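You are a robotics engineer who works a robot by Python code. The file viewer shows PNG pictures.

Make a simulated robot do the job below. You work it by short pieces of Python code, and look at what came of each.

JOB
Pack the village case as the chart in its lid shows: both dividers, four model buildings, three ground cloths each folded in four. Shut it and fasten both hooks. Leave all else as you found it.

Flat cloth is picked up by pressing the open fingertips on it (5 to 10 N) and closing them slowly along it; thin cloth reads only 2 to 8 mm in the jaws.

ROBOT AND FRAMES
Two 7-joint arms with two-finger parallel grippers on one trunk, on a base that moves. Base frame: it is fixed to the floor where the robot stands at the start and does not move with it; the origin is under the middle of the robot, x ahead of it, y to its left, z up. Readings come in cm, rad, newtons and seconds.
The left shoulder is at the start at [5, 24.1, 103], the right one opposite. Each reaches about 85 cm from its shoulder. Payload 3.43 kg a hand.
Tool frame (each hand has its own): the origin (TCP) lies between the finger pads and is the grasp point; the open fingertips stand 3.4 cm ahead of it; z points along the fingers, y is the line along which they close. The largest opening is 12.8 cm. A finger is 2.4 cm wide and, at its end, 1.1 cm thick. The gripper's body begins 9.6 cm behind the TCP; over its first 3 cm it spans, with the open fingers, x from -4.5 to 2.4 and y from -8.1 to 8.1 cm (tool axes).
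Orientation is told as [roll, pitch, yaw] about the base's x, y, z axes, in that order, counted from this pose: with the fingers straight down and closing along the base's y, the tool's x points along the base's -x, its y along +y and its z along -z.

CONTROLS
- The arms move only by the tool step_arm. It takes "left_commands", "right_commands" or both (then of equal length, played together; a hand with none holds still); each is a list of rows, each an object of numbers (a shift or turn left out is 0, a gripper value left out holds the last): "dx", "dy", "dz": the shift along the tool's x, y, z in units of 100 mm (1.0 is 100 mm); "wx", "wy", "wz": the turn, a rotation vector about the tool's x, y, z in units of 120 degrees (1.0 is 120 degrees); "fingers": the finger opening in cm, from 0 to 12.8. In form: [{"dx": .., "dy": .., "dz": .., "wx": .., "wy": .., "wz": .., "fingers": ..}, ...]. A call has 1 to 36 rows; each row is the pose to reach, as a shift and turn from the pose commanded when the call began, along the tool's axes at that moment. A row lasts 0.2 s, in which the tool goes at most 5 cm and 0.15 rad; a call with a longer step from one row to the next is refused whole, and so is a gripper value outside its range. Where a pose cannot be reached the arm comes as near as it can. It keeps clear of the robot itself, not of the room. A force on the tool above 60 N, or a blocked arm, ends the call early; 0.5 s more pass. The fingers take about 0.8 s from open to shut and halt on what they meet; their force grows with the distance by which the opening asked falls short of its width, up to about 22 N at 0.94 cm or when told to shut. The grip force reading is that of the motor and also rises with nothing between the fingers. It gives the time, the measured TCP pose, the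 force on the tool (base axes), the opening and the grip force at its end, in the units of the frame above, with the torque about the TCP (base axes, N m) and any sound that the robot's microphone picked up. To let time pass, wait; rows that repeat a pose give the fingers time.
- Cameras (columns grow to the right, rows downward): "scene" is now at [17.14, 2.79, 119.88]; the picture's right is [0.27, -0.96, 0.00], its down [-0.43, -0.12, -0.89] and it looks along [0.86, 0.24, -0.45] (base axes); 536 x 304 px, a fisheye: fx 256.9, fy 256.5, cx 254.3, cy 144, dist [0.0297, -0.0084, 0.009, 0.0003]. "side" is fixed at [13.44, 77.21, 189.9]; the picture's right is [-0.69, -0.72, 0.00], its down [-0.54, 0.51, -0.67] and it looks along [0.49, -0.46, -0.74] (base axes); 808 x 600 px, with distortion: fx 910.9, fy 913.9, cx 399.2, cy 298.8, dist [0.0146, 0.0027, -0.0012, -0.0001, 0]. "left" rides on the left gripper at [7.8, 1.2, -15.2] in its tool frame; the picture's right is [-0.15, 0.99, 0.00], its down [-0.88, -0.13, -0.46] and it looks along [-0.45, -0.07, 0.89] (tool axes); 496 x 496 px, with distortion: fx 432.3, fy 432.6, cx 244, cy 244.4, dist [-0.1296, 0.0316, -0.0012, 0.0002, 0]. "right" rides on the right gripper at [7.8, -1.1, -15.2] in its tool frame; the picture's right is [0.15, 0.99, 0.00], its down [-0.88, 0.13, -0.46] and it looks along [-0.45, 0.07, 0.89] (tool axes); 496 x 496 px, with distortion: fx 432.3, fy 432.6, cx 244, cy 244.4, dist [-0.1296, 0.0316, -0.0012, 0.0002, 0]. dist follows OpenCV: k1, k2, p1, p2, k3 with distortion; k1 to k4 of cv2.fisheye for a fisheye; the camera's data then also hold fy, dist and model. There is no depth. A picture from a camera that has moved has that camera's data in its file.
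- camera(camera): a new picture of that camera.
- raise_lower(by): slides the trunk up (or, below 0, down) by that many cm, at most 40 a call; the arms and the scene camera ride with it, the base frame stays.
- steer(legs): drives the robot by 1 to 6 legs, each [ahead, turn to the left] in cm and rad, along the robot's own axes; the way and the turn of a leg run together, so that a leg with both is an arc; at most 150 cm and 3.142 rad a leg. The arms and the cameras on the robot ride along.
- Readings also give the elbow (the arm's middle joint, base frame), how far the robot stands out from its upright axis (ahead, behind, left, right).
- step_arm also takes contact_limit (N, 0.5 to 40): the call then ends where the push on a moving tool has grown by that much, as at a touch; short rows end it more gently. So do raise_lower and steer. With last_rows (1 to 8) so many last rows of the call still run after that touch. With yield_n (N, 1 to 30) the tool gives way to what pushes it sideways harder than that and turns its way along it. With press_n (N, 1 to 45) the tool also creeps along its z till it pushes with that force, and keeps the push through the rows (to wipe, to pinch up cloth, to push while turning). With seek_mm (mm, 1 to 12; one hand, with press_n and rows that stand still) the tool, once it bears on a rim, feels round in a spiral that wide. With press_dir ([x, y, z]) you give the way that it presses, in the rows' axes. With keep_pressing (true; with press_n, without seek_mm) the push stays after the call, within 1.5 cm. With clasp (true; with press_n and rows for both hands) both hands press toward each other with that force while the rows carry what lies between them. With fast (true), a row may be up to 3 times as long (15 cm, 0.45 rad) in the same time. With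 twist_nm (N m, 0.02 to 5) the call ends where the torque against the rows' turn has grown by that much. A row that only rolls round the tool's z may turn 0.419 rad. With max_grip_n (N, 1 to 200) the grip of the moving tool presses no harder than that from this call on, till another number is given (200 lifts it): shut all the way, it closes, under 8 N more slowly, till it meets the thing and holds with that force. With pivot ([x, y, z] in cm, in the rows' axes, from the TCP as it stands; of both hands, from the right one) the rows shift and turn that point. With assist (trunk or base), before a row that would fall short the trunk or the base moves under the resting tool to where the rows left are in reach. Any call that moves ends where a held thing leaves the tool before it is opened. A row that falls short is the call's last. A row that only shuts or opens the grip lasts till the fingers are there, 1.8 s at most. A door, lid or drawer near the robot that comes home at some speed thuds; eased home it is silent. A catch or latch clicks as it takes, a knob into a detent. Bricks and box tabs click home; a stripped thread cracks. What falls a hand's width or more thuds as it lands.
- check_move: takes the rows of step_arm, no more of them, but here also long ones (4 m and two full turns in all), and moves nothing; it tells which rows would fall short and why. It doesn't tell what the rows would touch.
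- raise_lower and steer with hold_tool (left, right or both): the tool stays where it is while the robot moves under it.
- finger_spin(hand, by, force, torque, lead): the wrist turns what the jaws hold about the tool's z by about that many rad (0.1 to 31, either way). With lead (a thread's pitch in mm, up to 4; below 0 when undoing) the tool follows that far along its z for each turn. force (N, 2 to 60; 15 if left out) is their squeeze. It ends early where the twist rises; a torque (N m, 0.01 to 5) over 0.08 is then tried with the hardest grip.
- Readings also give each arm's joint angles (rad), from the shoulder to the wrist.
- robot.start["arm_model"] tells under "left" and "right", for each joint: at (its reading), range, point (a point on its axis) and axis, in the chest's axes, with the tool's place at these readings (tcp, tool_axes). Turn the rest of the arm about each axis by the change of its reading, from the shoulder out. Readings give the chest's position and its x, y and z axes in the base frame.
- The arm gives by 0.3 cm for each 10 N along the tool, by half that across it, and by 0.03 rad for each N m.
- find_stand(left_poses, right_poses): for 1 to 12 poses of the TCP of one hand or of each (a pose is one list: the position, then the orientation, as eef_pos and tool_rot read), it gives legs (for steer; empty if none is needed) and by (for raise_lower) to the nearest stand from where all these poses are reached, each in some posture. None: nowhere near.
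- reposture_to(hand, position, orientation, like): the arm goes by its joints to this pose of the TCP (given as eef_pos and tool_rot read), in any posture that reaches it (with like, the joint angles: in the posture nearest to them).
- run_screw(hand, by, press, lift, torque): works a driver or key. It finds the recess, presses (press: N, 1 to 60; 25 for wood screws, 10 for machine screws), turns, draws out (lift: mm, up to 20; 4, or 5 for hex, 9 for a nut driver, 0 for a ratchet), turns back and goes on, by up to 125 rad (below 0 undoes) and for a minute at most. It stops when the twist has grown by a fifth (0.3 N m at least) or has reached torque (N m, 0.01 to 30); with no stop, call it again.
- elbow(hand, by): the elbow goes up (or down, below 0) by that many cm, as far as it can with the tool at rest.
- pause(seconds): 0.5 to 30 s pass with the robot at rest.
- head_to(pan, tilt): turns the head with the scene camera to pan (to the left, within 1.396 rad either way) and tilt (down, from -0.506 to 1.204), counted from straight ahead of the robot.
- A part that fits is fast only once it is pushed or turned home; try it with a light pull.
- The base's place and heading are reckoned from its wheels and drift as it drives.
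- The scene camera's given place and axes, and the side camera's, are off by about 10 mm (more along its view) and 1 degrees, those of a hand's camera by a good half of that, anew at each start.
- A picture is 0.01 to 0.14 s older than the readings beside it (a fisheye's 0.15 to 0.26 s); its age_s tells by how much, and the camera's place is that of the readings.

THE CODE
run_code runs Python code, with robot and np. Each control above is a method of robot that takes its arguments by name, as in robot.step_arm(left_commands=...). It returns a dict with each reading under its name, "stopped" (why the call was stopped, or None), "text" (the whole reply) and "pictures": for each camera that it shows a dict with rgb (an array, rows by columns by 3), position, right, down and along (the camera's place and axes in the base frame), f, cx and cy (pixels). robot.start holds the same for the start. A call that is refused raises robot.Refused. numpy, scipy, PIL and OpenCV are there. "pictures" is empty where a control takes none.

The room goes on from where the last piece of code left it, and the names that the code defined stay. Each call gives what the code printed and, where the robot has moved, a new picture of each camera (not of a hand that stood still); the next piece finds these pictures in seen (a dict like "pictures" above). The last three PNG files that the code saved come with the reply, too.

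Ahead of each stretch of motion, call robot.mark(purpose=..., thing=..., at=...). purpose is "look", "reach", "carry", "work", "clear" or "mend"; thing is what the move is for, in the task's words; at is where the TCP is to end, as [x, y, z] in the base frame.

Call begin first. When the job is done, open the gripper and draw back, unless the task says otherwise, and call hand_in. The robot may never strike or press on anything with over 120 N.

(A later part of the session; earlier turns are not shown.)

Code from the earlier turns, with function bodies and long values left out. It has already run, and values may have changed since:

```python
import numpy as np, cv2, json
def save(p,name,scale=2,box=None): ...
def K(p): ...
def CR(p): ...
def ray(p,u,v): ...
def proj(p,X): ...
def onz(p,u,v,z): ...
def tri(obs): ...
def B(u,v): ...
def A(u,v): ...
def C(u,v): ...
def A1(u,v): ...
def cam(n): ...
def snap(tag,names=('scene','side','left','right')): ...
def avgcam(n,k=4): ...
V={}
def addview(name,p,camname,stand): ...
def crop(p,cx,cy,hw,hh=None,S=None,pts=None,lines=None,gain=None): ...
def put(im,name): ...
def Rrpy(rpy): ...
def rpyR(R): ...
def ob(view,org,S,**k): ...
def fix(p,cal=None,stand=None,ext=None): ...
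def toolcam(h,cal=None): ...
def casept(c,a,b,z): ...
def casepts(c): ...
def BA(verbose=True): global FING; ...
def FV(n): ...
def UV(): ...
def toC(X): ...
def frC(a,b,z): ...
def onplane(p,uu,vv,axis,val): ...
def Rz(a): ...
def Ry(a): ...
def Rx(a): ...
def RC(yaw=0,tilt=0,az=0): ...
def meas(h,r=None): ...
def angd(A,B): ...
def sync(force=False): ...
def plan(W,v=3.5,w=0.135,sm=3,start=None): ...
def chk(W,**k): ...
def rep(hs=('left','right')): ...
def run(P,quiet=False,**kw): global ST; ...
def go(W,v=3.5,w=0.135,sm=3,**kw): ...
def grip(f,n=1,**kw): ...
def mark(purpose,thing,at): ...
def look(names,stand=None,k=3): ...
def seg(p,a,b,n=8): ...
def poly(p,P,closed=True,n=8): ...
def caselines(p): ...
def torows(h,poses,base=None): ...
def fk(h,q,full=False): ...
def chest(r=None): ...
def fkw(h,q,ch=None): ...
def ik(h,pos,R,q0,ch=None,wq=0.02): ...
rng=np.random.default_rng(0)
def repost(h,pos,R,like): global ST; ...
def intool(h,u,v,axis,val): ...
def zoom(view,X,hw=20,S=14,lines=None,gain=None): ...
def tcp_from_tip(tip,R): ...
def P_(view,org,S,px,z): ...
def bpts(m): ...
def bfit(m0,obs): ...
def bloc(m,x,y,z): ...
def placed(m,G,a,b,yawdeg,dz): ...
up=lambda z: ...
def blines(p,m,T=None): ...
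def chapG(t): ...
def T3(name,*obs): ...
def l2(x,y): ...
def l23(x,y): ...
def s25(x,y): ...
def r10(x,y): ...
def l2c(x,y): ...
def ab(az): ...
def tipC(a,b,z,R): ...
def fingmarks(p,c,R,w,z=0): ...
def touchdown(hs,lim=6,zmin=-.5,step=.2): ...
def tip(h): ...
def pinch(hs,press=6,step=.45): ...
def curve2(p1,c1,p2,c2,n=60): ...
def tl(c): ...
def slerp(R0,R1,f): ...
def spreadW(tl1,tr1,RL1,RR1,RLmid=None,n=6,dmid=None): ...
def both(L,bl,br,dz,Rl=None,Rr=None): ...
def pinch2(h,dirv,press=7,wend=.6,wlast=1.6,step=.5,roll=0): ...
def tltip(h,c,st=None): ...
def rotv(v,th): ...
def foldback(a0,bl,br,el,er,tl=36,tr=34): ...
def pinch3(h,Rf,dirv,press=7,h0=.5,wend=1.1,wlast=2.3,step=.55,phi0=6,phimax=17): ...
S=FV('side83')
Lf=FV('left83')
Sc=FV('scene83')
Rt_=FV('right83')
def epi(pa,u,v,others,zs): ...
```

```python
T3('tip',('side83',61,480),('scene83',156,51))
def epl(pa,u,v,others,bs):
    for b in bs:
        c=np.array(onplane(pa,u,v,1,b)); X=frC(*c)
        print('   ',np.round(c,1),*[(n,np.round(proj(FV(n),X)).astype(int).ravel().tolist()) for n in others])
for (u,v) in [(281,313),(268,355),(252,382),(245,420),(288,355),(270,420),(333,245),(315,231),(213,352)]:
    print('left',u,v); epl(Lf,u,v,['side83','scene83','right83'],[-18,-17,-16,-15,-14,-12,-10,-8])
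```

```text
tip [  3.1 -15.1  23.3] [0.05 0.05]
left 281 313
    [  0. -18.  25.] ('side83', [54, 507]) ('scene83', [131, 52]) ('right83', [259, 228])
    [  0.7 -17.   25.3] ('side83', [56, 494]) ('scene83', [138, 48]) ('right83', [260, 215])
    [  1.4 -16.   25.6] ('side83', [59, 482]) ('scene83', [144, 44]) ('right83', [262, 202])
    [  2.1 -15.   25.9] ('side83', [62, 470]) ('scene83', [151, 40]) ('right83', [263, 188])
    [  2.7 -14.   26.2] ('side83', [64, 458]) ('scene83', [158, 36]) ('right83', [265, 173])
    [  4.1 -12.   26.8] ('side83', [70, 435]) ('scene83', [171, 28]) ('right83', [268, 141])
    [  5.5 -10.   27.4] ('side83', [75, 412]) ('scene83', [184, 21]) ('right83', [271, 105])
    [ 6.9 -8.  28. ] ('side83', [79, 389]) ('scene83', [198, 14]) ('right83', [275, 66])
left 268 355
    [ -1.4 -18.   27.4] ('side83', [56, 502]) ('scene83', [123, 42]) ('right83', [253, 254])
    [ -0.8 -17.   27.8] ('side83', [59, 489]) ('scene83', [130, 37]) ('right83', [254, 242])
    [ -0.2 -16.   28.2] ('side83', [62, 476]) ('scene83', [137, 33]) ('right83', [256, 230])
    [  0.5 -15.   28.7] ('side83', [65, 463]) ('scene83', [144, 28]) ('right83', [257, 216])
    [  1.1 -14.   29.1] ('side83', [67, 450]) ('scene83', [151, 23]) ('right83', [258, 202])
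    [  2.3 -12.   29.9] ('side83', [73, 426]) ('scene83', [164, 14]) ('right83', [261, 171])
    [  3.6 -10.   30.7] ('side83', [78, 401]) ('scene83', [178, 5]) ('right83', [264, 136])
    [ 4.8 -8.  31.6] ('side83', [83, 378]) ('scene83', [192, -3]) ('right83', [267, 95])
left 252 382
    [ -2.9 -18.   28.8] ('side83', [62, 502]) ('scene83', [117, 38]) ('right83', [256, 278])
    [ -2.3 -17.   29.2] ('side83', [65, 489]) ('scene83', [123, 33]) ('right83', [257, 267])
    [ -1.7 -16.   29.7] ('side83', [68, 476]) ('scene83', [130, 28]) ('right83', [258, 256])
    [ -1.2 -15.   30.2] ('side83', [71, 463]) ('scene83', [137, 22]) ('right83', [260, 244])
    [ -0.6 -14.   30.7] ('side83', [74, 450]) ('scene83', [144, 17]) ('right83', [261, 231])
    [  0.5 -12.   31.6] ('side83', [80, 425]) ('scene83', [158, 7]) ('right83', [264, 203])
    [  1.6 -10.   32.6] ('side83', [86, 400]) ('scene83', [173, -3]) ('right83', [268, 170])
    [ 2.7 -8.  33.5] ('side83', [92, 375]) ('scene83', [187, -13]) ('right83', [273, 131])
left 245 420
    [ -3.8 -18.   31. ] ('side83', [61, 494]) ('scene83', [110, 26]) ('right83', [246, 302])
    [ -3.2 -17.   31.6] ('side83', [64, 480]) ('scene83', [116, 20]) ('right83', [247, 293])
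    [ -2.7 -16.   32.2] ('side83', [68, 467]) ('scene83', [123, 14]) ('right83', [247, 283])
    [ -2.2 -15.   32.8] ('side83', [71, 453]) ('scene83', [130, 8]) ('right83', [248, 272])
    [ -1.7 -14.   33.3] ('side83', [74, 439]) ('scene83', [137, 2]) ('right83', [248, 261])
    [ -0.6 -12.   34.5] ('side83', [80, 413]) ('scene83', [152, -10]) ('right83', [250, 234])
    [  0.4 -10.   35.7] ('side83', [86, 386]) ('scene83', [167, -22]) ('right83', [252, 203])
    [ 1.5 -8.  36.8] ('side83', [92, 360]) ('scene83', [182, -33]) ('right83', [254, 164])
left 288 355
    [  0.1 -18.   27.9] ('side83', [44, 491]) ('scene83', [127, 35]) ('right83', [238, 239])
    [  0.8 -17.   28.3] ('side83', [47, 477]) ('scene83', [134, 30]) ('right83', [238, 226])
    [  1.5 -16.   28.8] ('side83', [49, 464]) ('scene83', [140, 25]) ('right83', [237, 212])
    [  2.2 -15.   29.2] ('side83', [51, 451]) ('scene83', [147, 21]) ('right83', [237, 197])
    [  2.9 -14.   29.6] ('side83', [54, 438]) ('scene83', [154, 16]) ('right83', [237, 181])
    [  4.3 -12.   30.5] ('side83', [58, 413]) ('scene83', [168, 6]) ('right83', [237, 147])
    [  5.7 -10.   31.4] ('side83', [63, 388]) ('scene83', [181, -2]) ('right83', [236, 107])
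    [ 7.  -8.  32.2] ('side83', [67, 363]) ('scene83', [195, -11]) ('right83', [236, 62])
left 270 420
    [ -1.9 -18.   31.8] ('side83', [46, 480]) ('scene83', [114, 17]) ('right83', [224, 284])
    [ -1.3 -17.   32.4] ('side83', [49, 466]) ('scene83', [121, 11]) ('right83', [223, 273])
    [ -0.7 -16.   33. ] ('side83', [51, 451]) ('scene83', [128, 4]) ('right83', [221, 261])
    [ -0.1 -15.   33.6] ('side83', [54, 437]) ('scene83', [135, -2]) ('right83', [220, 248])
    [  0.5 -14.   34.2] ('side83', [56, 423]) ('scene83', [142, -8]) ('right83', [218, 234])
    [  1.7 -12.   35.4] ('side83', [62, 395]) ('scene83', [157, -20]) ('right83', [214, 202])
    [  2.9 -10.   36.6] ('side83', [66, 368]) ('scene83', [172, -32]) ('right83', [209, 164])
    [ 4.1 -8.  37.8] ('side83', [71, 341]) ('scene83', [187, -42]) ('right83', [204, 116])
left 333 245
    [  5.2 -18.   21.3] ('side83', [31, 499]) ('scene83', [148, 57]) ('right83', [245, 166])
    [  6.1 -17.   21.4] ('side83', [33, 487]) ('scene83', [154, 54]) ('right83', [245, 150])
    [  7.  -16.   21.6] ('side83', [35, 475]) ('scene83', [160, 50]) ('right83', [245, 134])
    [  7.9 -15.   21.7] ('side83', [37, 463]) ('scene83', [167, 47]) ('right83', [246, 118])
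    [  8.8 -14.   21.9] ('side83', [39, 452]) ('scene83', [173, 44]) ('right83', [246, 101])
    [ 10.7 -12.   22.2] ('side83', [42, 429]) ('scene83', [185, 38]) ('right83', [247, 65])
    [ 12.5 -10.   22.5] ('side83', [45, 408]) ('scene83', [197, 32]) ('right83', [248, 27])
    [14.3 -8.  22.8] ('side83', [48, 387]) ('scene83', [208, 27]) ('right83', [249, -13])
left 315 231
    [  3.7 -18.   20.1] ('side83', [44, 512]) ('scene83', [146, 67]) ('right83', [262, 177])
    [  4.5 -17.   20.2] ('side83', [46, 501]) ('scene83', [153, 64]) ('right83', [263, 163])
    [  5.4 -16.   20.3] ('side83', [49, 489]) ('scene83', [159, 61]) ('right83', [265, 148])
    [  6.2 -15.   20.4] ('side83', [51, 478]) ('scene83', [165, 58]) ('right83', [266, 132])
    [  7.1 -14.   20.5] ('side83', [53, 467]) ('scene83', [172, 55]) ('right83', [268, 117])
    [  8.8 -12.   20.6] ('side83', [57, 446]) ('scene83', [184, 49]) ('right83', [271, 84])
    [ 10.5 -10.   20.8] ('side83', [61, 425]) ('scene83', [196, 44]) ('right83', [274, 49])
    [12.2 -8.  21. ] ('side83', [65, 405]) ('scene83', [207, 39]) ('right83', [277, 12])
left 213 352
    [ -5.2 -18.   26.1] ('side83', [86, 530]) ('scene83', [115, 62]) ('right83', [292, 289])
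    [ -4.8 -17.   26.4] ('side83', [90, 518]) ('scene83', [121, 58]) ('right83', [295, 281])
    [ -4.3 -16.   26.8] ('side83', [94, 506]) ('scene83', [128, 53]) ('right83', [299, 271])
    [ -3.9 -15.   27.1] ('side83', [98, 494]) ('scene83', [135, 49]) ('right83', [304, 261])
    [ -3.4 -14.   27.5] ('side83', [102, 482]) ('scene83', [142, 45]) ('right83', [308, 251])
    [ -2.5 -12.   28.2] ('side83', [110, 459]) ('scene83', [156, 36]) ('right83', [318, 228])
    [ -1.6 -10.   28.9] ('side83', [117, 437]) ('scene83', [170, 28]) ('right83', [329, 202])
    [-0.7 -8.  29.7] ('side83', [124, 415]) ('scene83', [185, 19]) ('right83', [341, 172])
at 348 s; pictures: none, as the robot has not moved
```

```python
print(rng if 'rng' in globals() else None)
print([ (j['range']) for j in robot.start['arm_model']['left']['joints']] if 'joints' in robot.start['arm_model']['left'] else robot.start['arm_model']['left'].keys())
Pb=np.array([3.1,-15.1,23.3]); e1=np.array([-.38,.1,.92])
q0=np.array([1.59,1.754,-1.529,2.068,2.513,-0.764,-1.026])
for az in [-15,-25,-35]:
  for tl in [80,90,100,110]:
    R=RC(az,tl,az); dC=toC(frC(0,0,0)+R[:,2]*1.0)
    dC=np.array(dC)
    g=Pb+1.8*e1+2*dC; pre=g-9*dC
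    W={'left':[(tipC(*pre,R),R,3.0),(tipC(*g,R),R,3.0)]}
    r=chk(W)
    print(az,tl,np.round(dC,2),r['text'][:200].replace('\n',' '))
```

```text
Generator(PCG64)
dict_keys(['at', 'range', 'point', 'axis', 'slides', 'tcp', 'tool_axes'])
10 rows: left hand would fall short: row 5, 6, 7, 8, 9 (row 5: joint 4 at its end (1 is at the shoulder); short by 1.8 cm and 0.122 rad; another posture of the arm reaches the last pose; with assist the robot looks for a place from which the rows are in reach)
-15 80 [ 0.95  0.25 -0.17] left hand would fall short: row 5, 6, 7, 8, 9 (row 5: joint 4 at its end (1 is at the shoulder); short by 1.8 cm and 0.122 rad; another posture of the arm reaches the last pose; with assist the robot 
11 rows: left hand would fall short: row 5, 6, 7, 8, 9, 10, 11 (row 5: joint 4 at its end (1 is at the shoulder); short by 0.9 cm and 0.07 rad; another posture of the arm reaches the last pose; with assist the robot looks for a place from which the rows are in reach)
-15 90 [0.97 0.26 0.  ] left hand would fall short: row 5, 6, 7, 8, 9, 10, 11 (row 5: joint 4 at its end (1 is at the shoulder); short by 0.9 cm and 0.07 rad; another posture of the arm reaches the last pose; with assist the
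12 rows: left hand would fall short: row 6, 7, 8, 9, 10 (row 6: joint 4 at its end (1 is at the shoulder); short by 1.2 cm and 0.105 rad; another posture of the arm reaches the last pose; with assist the robot looks for a place from which the rows are in reach)
-15 100 [0.95 0.25 0.17] left hand would fall short: row 6, 7, 8, 9, 10 (row 6: joint 4 at its end (1 is at the shoulder); short by 1.2 cm and 0.105 rad; another posture of the arm reaches the last pose; with assist the robot
12 rows: left hand would fall short: row 7, 8 (row 7: joint 3, 4 at its end (1 is at the shoulder); short by 1.2 cm and 0.122 rad; another posture of the arm reaches the last pose; with assist the robot looks for a place from which the rows are in reach)
-15 110 [0.91 0.24 0.34] left hand would fall short: row 7, 8 (row 7: joint 3, 4 at its end (1 is at the shoulder); short by 1.2 cm and 0.122 rad; another posture of the arm reaches the last pose; with assist the robot looks 
9 rows: left hand would fall short: row 5, 6 (row 5: joint 4 at its end (1 is at the shoulder); short by 1.0 cm and 0.052 rad; another posture of the arm reaches the last pose; with assist the robot looks for a place from which the rows are in reach)
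-25 80 [ 0.89  0.42 -0.17] left hand would fall short: row 5, 6 (row 5: joint 4 at its end (1 is at the shoulder); short by 1.0 cm and 0.052 rad; another posture of the arm reaches the last pose; with assist the robot looks for
10 rows: left hand would fall short: row 6, 7 (row 6: joint 4 at its end (1 is at the shoulder); short by 1.7 cm and 0.105 rad; another posture of the arm reaches the last pose; with assist the robot looks for a place from which the rows are in reach)
-25 90 [0.91 0.42 0.  ] left hand would fall short: row 6, 7 (row 6: joint 4 at its end (1 is at the shoulder); short by 1.7 cm and 0.105 rad; another posture of the arm reaches the last pose; with assist the robot looks for
11 rows: left hand would fall short: row 7 (row 7: joint 4 at its end (1 is at the shoulder); short by 1.1 cm and 0.07 rad; another posture of the arm reaches the last pose; with assist the robot looks for a place from which the rows are in reach)
-25 100 [0.89 0.42 0.17] left hand would fall short: row 7 (row 7: joint 4 at its end (1 is at the shoulder); short by 1.1 cm and 0.07 rad; another posture of the arm reaches the last pose; with assist the robot looks for a p
12 rows: left hand would fall short: row 6, 7, 8, 9, 10, 11, 12 (row 6: joint 3, 5 at its end (1 is at the shoulder); short by 0.6 cm and 0.07 rad; another posture of the arm reaches the last pose; with assist the robot looks for a place from which the rows are in reach)
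-25 110 [0.85 0.4  0.34] left hand would fall short: row 6, 7, 8, 9, 10, 11, 12 (row 6: joint 3, 5 at its end (1 is at the shoulder); short by 0.6 cm and 0.07 rad; another posture of the arm reaches the last pose; with assist
8 rows: every row is in reach
-35 80 [ 0.81  0.56 -0.17] every row is in reach
9 rows: every row is in reach
-35 90 [0.82 0.57 0.  ] every row is in reach
10 rows: left hand would fall short: row 6, 7, 8, 9, 10 (row 6: joint 3, 5 at its end (1 is at the shoulder); short by 0.8 cm and 0.052 rad; another posture of the arm reaches the last pose; with assist the robot looks for a place from which the rows are in reach)
-35 100 [0.81 0.56 0.17] left hand would fall short: row 6, 7, 8, 9, 10 (row 6: joint 3, 5 at its end (1 is at the shoulder); short by 0.8 cm and 0.052 rad; another posture of the arm reaches the last pose; with assist the ro
11 rows: left hand would fall short: row 6, 7, 8, 9, 10, 11 (row 6: joint 3, 5 at its end (1 is at the shoulder); short by 1.1 cm and 0.14 rad; another posture of the arm reaches the last pose; with assist the robot looks for a place from which the rows are in reach)
-35 110 [0.77 0.54 0.34] left hand would fall short: row 6, 7, 8, 9, 10, 11 (row 6: joint 3, 5 at its end (1 is at the shoulder); short by 1.1 cm and 0.14 rad; another posture of the arm reaches the last pose; with assist the
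at 348 s; pictures: scene, side
```

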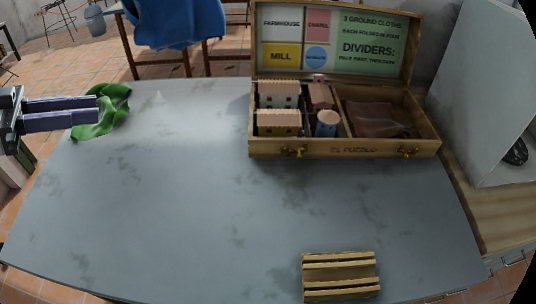

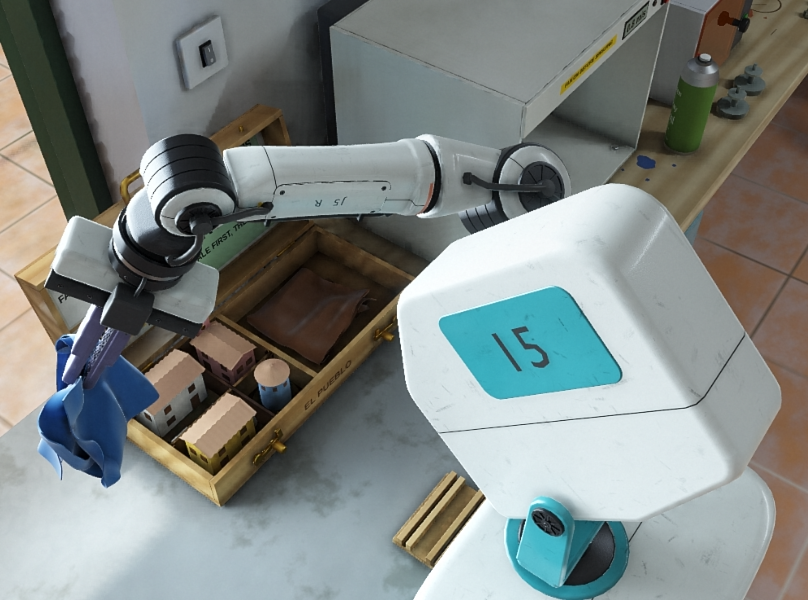

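```python
def dirC(R,k=2): return np.array(toC(frC(0,0,0)+R[:,k]))
RLg=RC(-35,90,-35); dC=dirC(RLg)
g=Pb+1.8*e1+2*dC; pre=g-8*dC+np.array([0,0,0.0])
W={'left':[(tipC(*pre,RLg),RLg,3.2)]}
r=chk(W)
if 'short' not in r['text']:
    mark('reach','blue ground cloth',tipC(*g,RLg))
    go(W)
    i=look(['scene','side','left'])
    print(tip('left'))
    put(crop(FV('left%d'%i),248,248,248,248,S=2,gain=1.1),'a.png')
    put(crop(FV('side%d'%i),100,450,100,110,S=5,gain=1.3),'b.png')
```

```text
6 rows: every row is in reach
  off left 0.36 0.007
t 349.5 stopped: None []
left C [ -5.14 -20.16  24.44] rpy [-24.1 -89.6 -10.9] F [0.6, -1.3, -2.8] w 3.13 g 0.0 q [1.449, 1.712, -1.564, 2.431, 2.484, 0.147, -0.979] elb [-48. -52.  27.]
views 84
[ -2.36 -18.21  24.63]
crop origin (0, 0) scale 2
crop origin (0, 340) scale 5
at 349 s; pictures: scene, left, side, a.png, b.png
```

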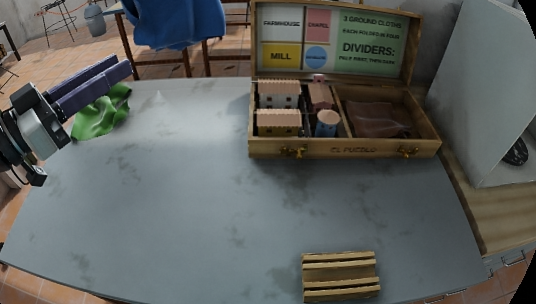

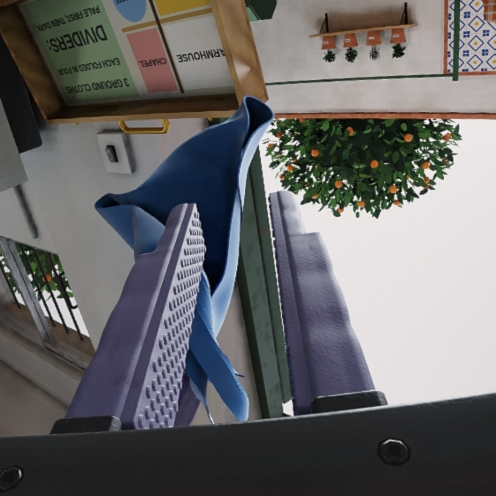

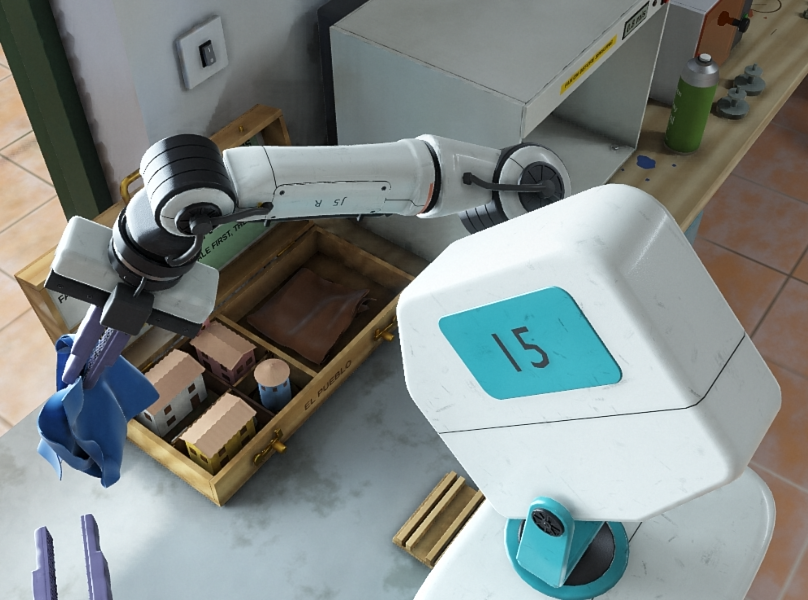

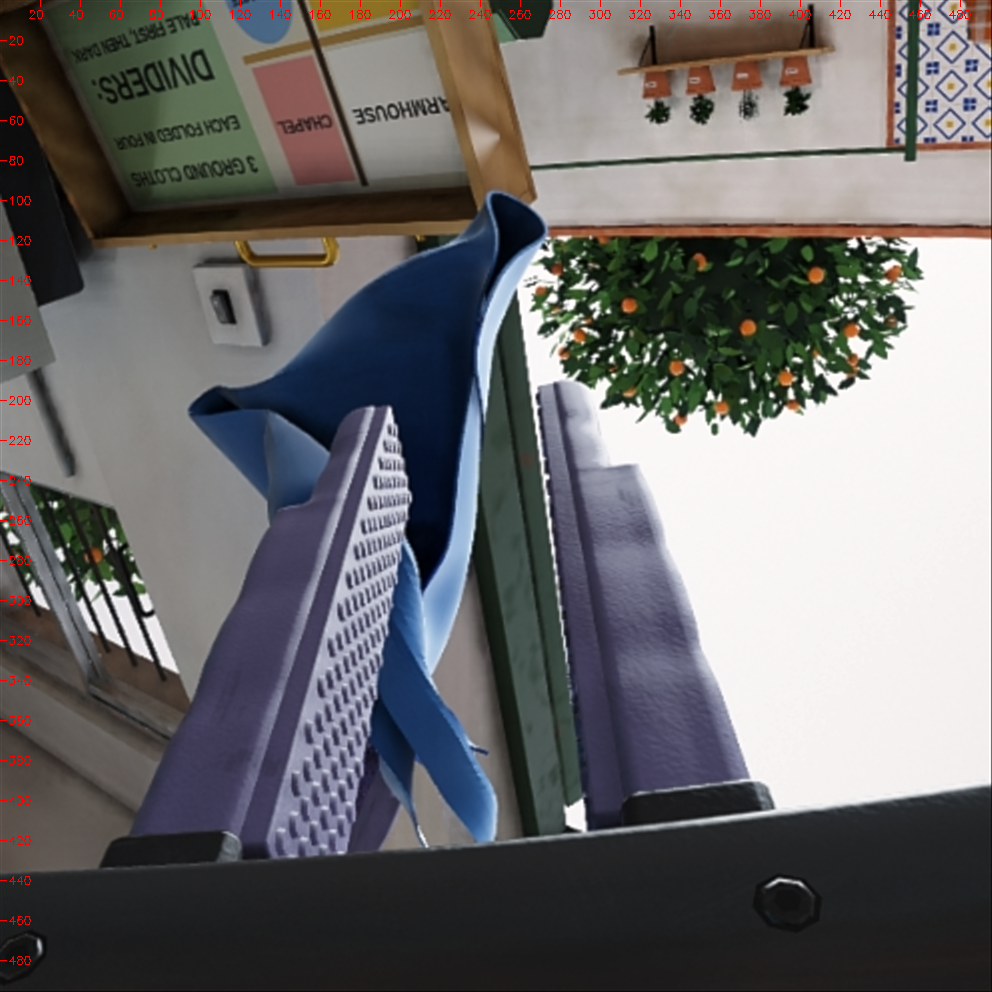

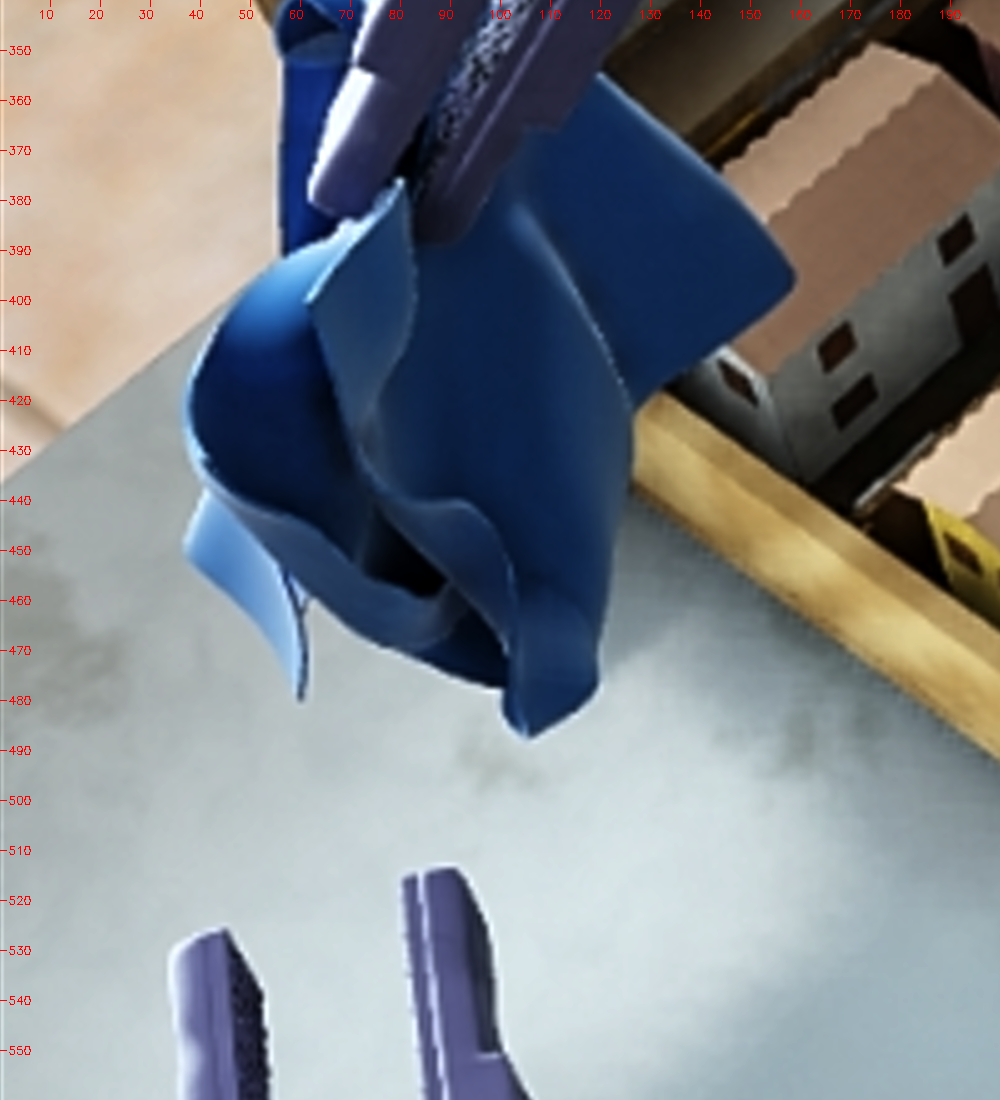

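```python
L4=FV('left84')
put(crop(L4,240,160,45,70,S=8,gain=1.4),'a.png')
put(crop(L4,228,260,45,70,S=8,gain=1.4),'b.png')
put(crop(FV('side84'),55,460,30,30,S=16,gain=1.2),'c.png')
print(proj(L4,frC(*Pb)))
print('side 61 480'); epi(S,61,480,['left83','left84','scene83'],[22,23,24,25,26,27,28])
```

```text
crop origin (195, 90) scale 8
crop origin (183, 190) scale 8
crop origin (25, 430) scale 16
[[243.98871554 158.86329286]]
side 61 480
    [  4.  -14.9  22. ] ('left83', [294, 257]) ('left84', [246, 132]) ('scene83', [160, 55])
    [  3.3 -15.1  23. ] ('left83', [290, 272]) ('left84', [245, 153]) ('scene83', [157, 52])
    [  2.6 -15.4  24. ] ('left83', [286, 287]) ('left84', [244, 174]) ('scene83', [153, 49])
    [  1.8 -15.6  25. ] ('left83', [282, 303]) ('left84', [243, 196]) ('scene83', [148, 46])
    [  1.1 -15.8  26. ] ('left83', [277, 319]) ('left84', [241, 218]) ('scene83', [144, 42])
    [  0.4 -16.1  27. ] ('left83', [273, 336]) ('left84', [240, 240]) ('scene83', [140, 38])
    [ -0.3 -16.3  28. ] ('left83', [268, 353]) ('left84', [239, 263]) ('scene83', [135, 35])
at 349 s; pictures: a.png, b.png, c.png
```

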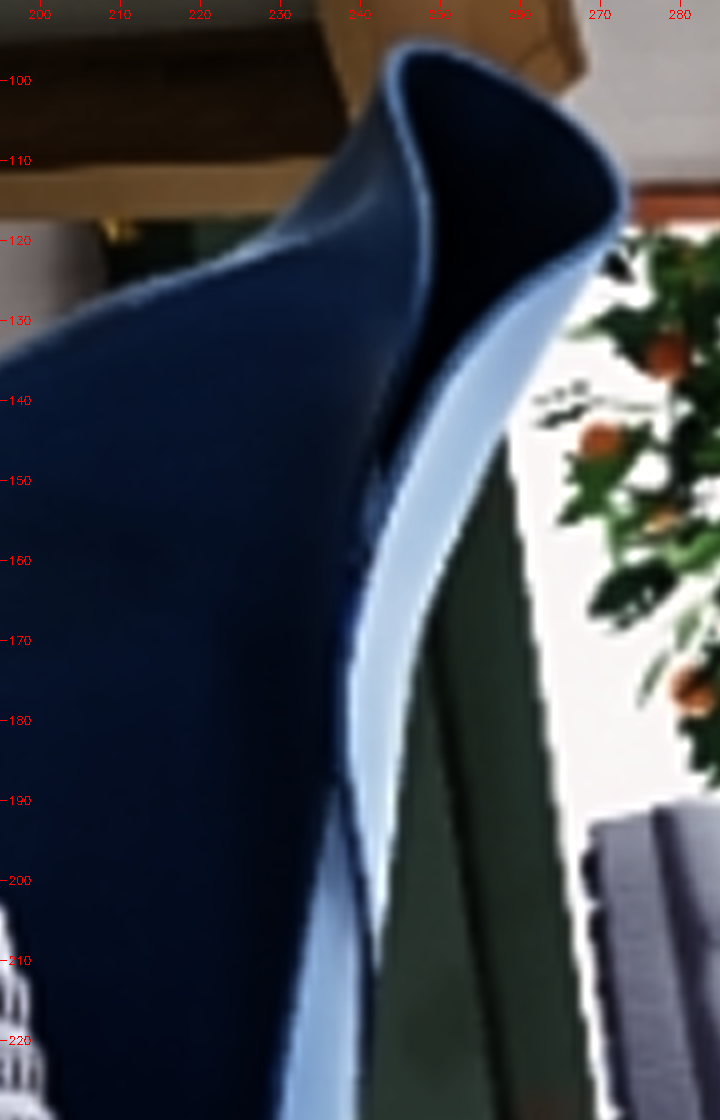

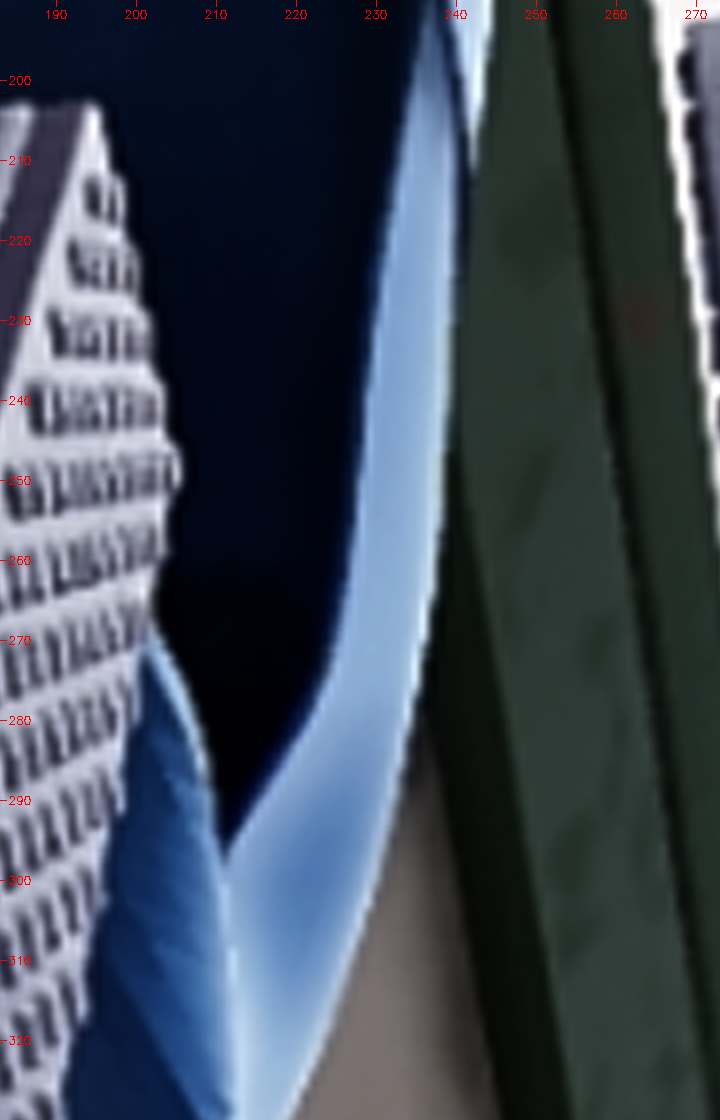

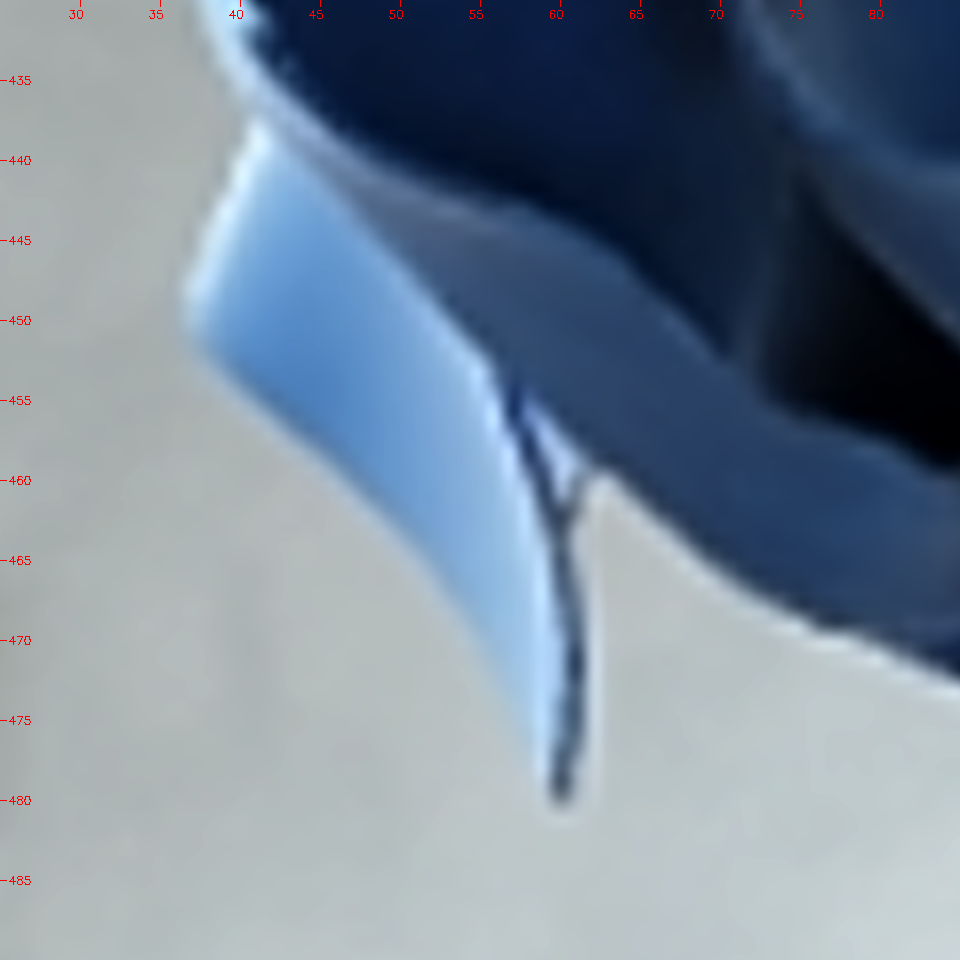

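```python
O=T3('outer corner',('side84',60.3,480),('left84',242,212))
print(proj(Lf,frC(*O)))
T3('loop',('side84',37,450),('left84',272,117),('left83',333,245))
T3('loop2',('left84',248,96),('left83',315,231),('scene83',182,50))
T3('c2a',('side84',62,401),('left84',243,375))
T3('c2b',('side84',62,401),('left84',212,423))
print('side 62 401'); epi(FV('side84'),62,401,['left84','right83'],[34,35,36,37,38,39,40])
print('left84 243 375'); epi(L4,243,375,['side84','right83','left83'],[32,34,35,36,37,38,39,40])
c=curve2(Lf,[(281,313),(275,335),(268,355),(260,370),(252,382)],L4,[(240,160),(237,190),(233,210),(229,235),(227,260),(224,275),(211,297)])
print(c)
put(crop(L4,215,370,50,60,S=8,gain=1.5),'a.png')
```

```text
outer corner [  1.3 -15.8  25.8] [0.02 0.02]
[[279.02634595 315.37056931]]
loop [  8.9 -13.9  22.1] [0.19 0.29 0.2 ]
loop2 [  8.5 -12.3  20.7] [0.11 0.1  0.03]
c2a [ -0.2 -13.7  37.6] [0.79 0.79]
c2b [ -2.7 -13.7  39.9] [0.19 0.19]
side 62 401
    [  2.2 -12.   34. ] ('left84', [224, 307]) ('right83', [224, 187])
    [  1.4 -12.3  35. ] ('left84', [223, 326]) ('right83', [218, 207])
    [  0.6 -12.6  36. ] ('left84', [222, 346]) ('right83', [212, 229])
    [ -0.2 -12.9  37. ] ('left84', [221, 365]) ('right83', [206, 253])
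    [ -1.  -13.2  38. ] ('left84', [220, 385]) ('right83', [200, 277])
    [ -1.9 -13.6  39. ] ('left84', [219, 404]) ('right83', [193, 304])
    [ -2.7 -13.9  40. ] ('left84', [217, 424]) ('right83', [186, 331])
left84 243 375
    [ -4.1 -18.5  32. ] ('side84', [56, 495]) ('right83', [237, 316]) ('left83', [247, 439])
    [ -2.6 -17.1  34. ] ('side84', [52, 463]) ('right83', [219, 301]) ('left83', [258, 449])
    [ -1.8 -16.4  35. ] ('side84', [50, 448]) ('right83', [209, 292]) ('left83', [264, 453])
    [ -1.1 -15.6  36. ] ('side84', [47, 432]) ('right83', [197, 283]) ('left83', [268, 458])
    [ -0.3 -14.9  37. ] ('side84', [45, 416]) ('right83', [185, 272]) ('left83', [273, 461])
    [  0.5 -14.2  38. ] ('side84', [43, 400]) ('right83', [171, 260]) ('left83', [277, 465])
    [  1.2 -13.4  39. ] ('side84', [41, 384]) ('right83', [156, 247]) ('left83', [281, 468])
    [  2.  -12.7  40. ] ('side84', [39, 368]) ('right83', [139, 232]) ('left83', [285, 471])
[[  2.66 -14.12  26.16   0.04]
 [  1.97 -13.95  27.73   0.02]
 [  0.81 -14.41  28.9    0.02]
 [ -0.03 -14.36  29.84   0.04]
 [ -0.57 -13.86  30.75   0.06]]
crop origin (165, 310) scale 8
at 349 s; pictures: a.png
```

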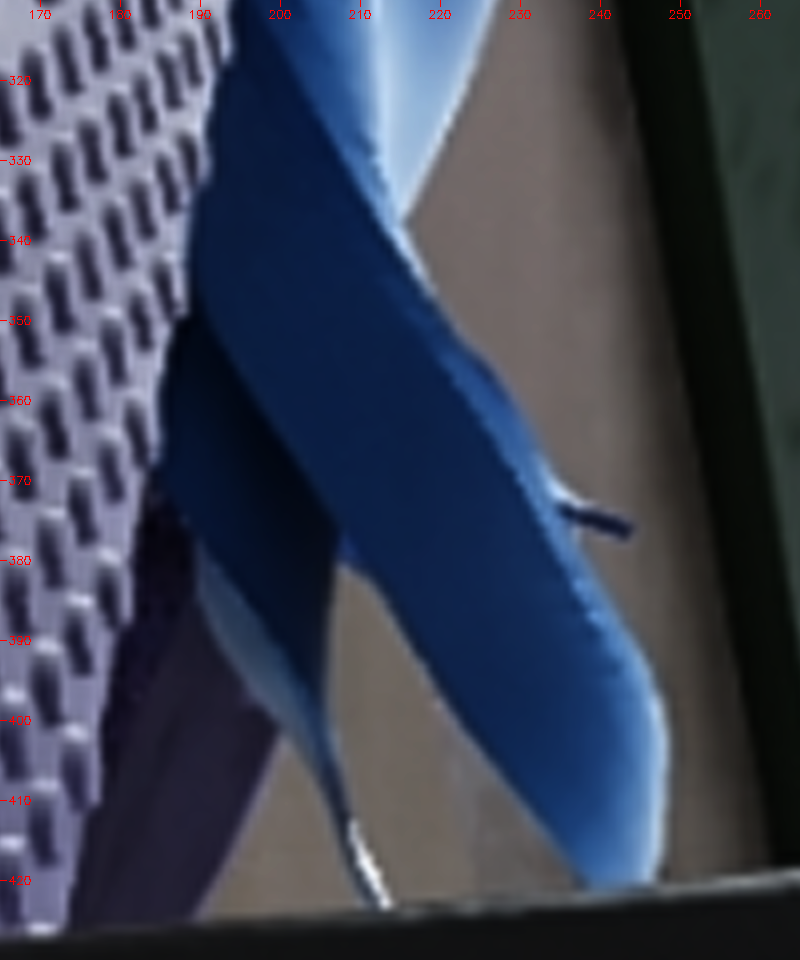

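```python
dC=dirC(RLg); lC=np.array([dC[1],-dC[0],0.])
print(dC,lC,tltip('left',O))
t1=O+1.2*dC+0.95*lC; t1[2]=25.6+0.35
W={'left':[(tipC(*(t1-3*dC),RLg),RLg,3.2),(tipC(*t1,RLg),RLg,3.2)]}
r=chk(W)
if 'short' not in r['text']:
    go(W,v=2.0)
    i=look(['side','left'])
    print(tip('left'),tltip('left',O))
    put(crop(FV('left%d'%i),240,230,110,130,S=4,gain=1.2),'a.png')
    put(crop(FV('side%d'%i),60,475,50,50,S=10,gain=1.2),'b.png')
```

```text
[0.81915204 0.57357644 0.        ] [ 0.57357644 -0.81915204  0.        ] [-1.37  0.12  4.4 ]
4 rows: every row is in reach
  off left 0.38 0.009
t 352.8 stopped: None []
left C [  0.2  -17.63  25.44] rpy [-49.2 -89.5  14.4] F [-0.4, -2.3, -2.8] w 3.13 g 0.0 q [-0.407, 1.883, 0.218, 2.3, 2.236, 0.394, -0.538] elb [-40. -50.  35.]
views 85
[  2.99 -15.69  25.64] [-0.33 -0.87 -1.43]
crop origin (130, 100) scale 4
crop origin (10, 425) scale 10
at 353 s; pictures: scene, left, side, a.png, b.png
```

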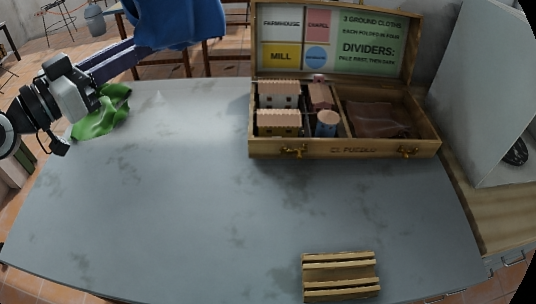

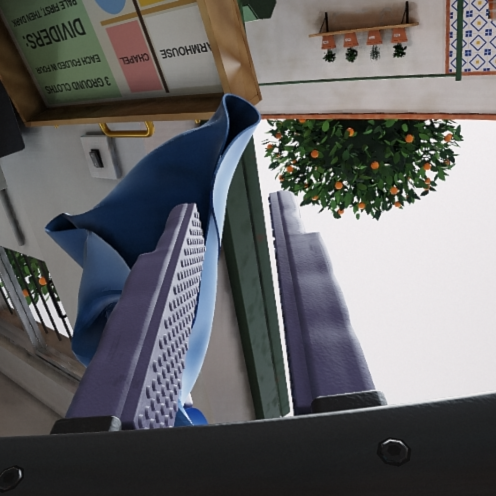

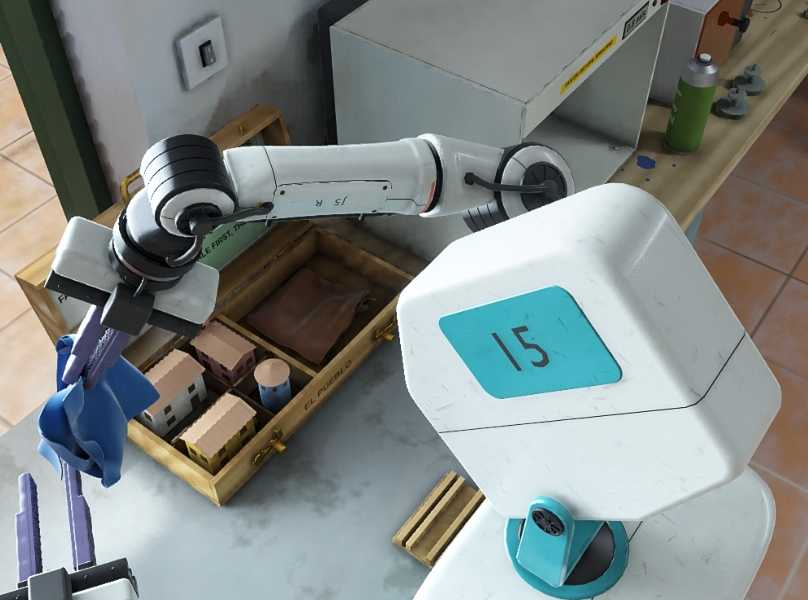

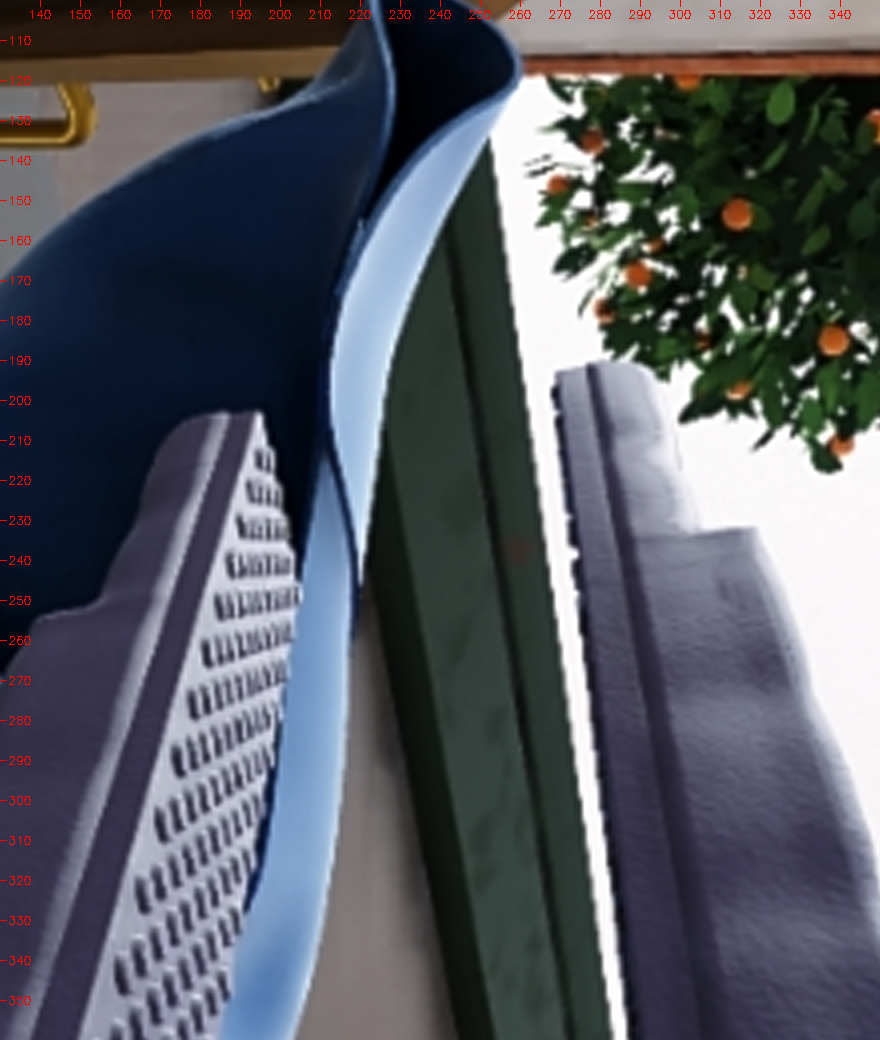

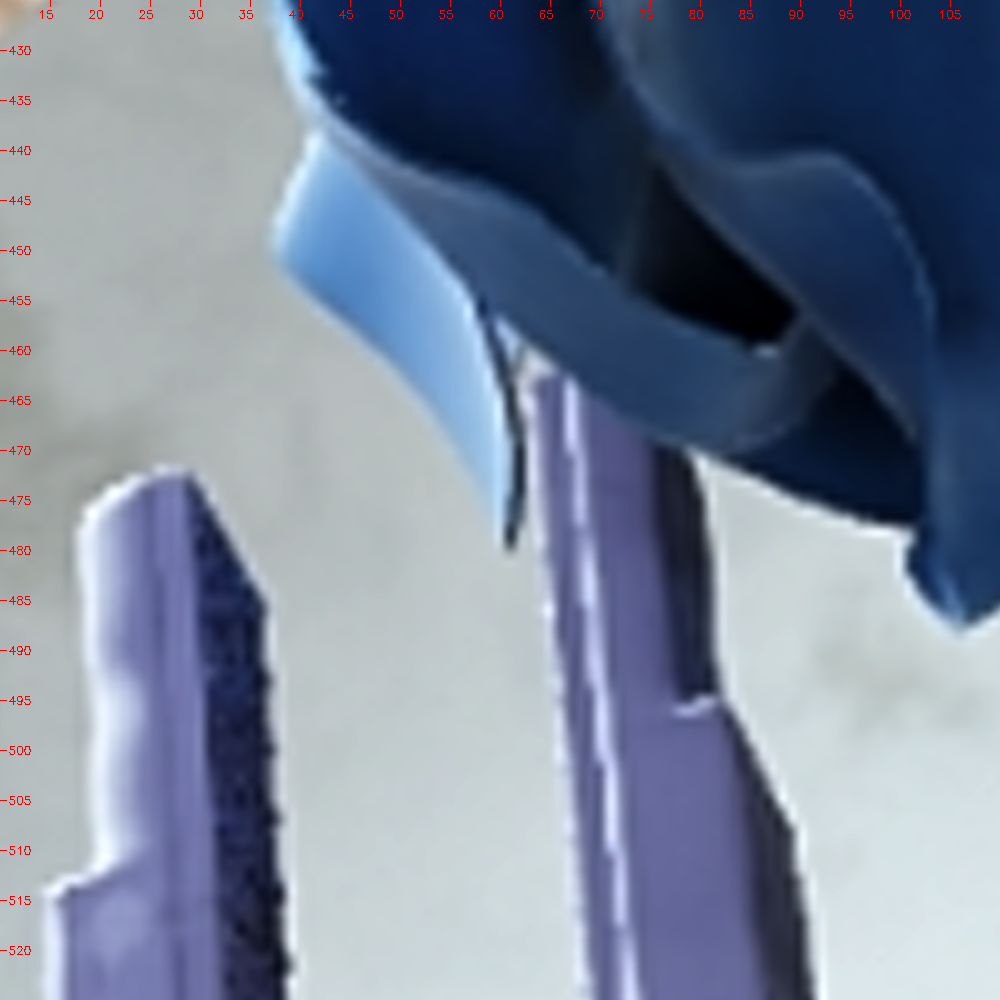

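```python
mark('work','blue ground cloth',tipC(*(t1+0.8*dC+0.3*lC),RLg))
grip({'left':1.4})
t2=t1+0.8*dC+0.35*lC
go({'left':[(tipC(*t2,RLg),RLg,1.4)]},v=0.6)
grip({'left':0})
i=look(['side','left'])
rep()
put(crop(FV('left%d'%i),240,230,110,130,S=4,gain=1.2),'a.png')
put(crop(FV('side%d'%i),60,475,50,50,S=10,gain=1.2),'b.png')
```

```text
off left 0.43 0.009
t 353.6 stopped: None []
left C [  0.17 -17.63  25.37] rpy [-51.1 -89.5  16.3] F [0.7, -2.7, -3.3] w 1.4 g 0.1 q [-0.407, 1.881, 0.218, 2.3, 2.234, 0.396, -0.538] elb [-40. -50.  35.]
  off left 0.45 0.01
t 354.6 stopped: None []
left C [  1.01 -17.49  25.33] rpy [-47.7 -89.5  12.9] F [0.6, -1.5, -3.1] w 1.4 g 0.1 q [-0.468, 1.911, 0.269, 2.272, 2.218, 0.41, -0.504] elb [-39. -50.  36.]
  off left 0.41 0.009
t 355.5 stopped: None []
left C [  1.   -17.5   25.36] rpy [ -7.2 -89.5 -27.7] F [-0.2, -2.4, -2.4] w 0.0 g 16.3 q [-0.461, 1.915, 0.265, 2.272, 2.22, 0.408, -0.508] elb [-39. -50.  36.]
views 86
t 355.5 stopped: None []
left C [  1.   -17.5   25.36] rpy [ -7.2 -89.5 -27.7] F [-0.2, -2.4, -2.4] w 0.0 g 16.3 q [-0.461, 1.915, 0.265, 2.272, 2.22, 0.408, -0.508] elb [-39. -50.  36.]
right C [-0.41 -8.78 39.5 ] rpy [-32.1  -0.1 127.9] F [0.6, -0.4, 0.3] w 0.54 g 21.7 q [2.414, -0.077, -1.778, 0.949, -0.934, 1.33, 1.957] elb [-26.  23.  50.]
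crop origin (130, 100) scale 4
crop origin (10, 425) scale 10
at 356 s; pictures: scene, left, side, a.png, b.png
```

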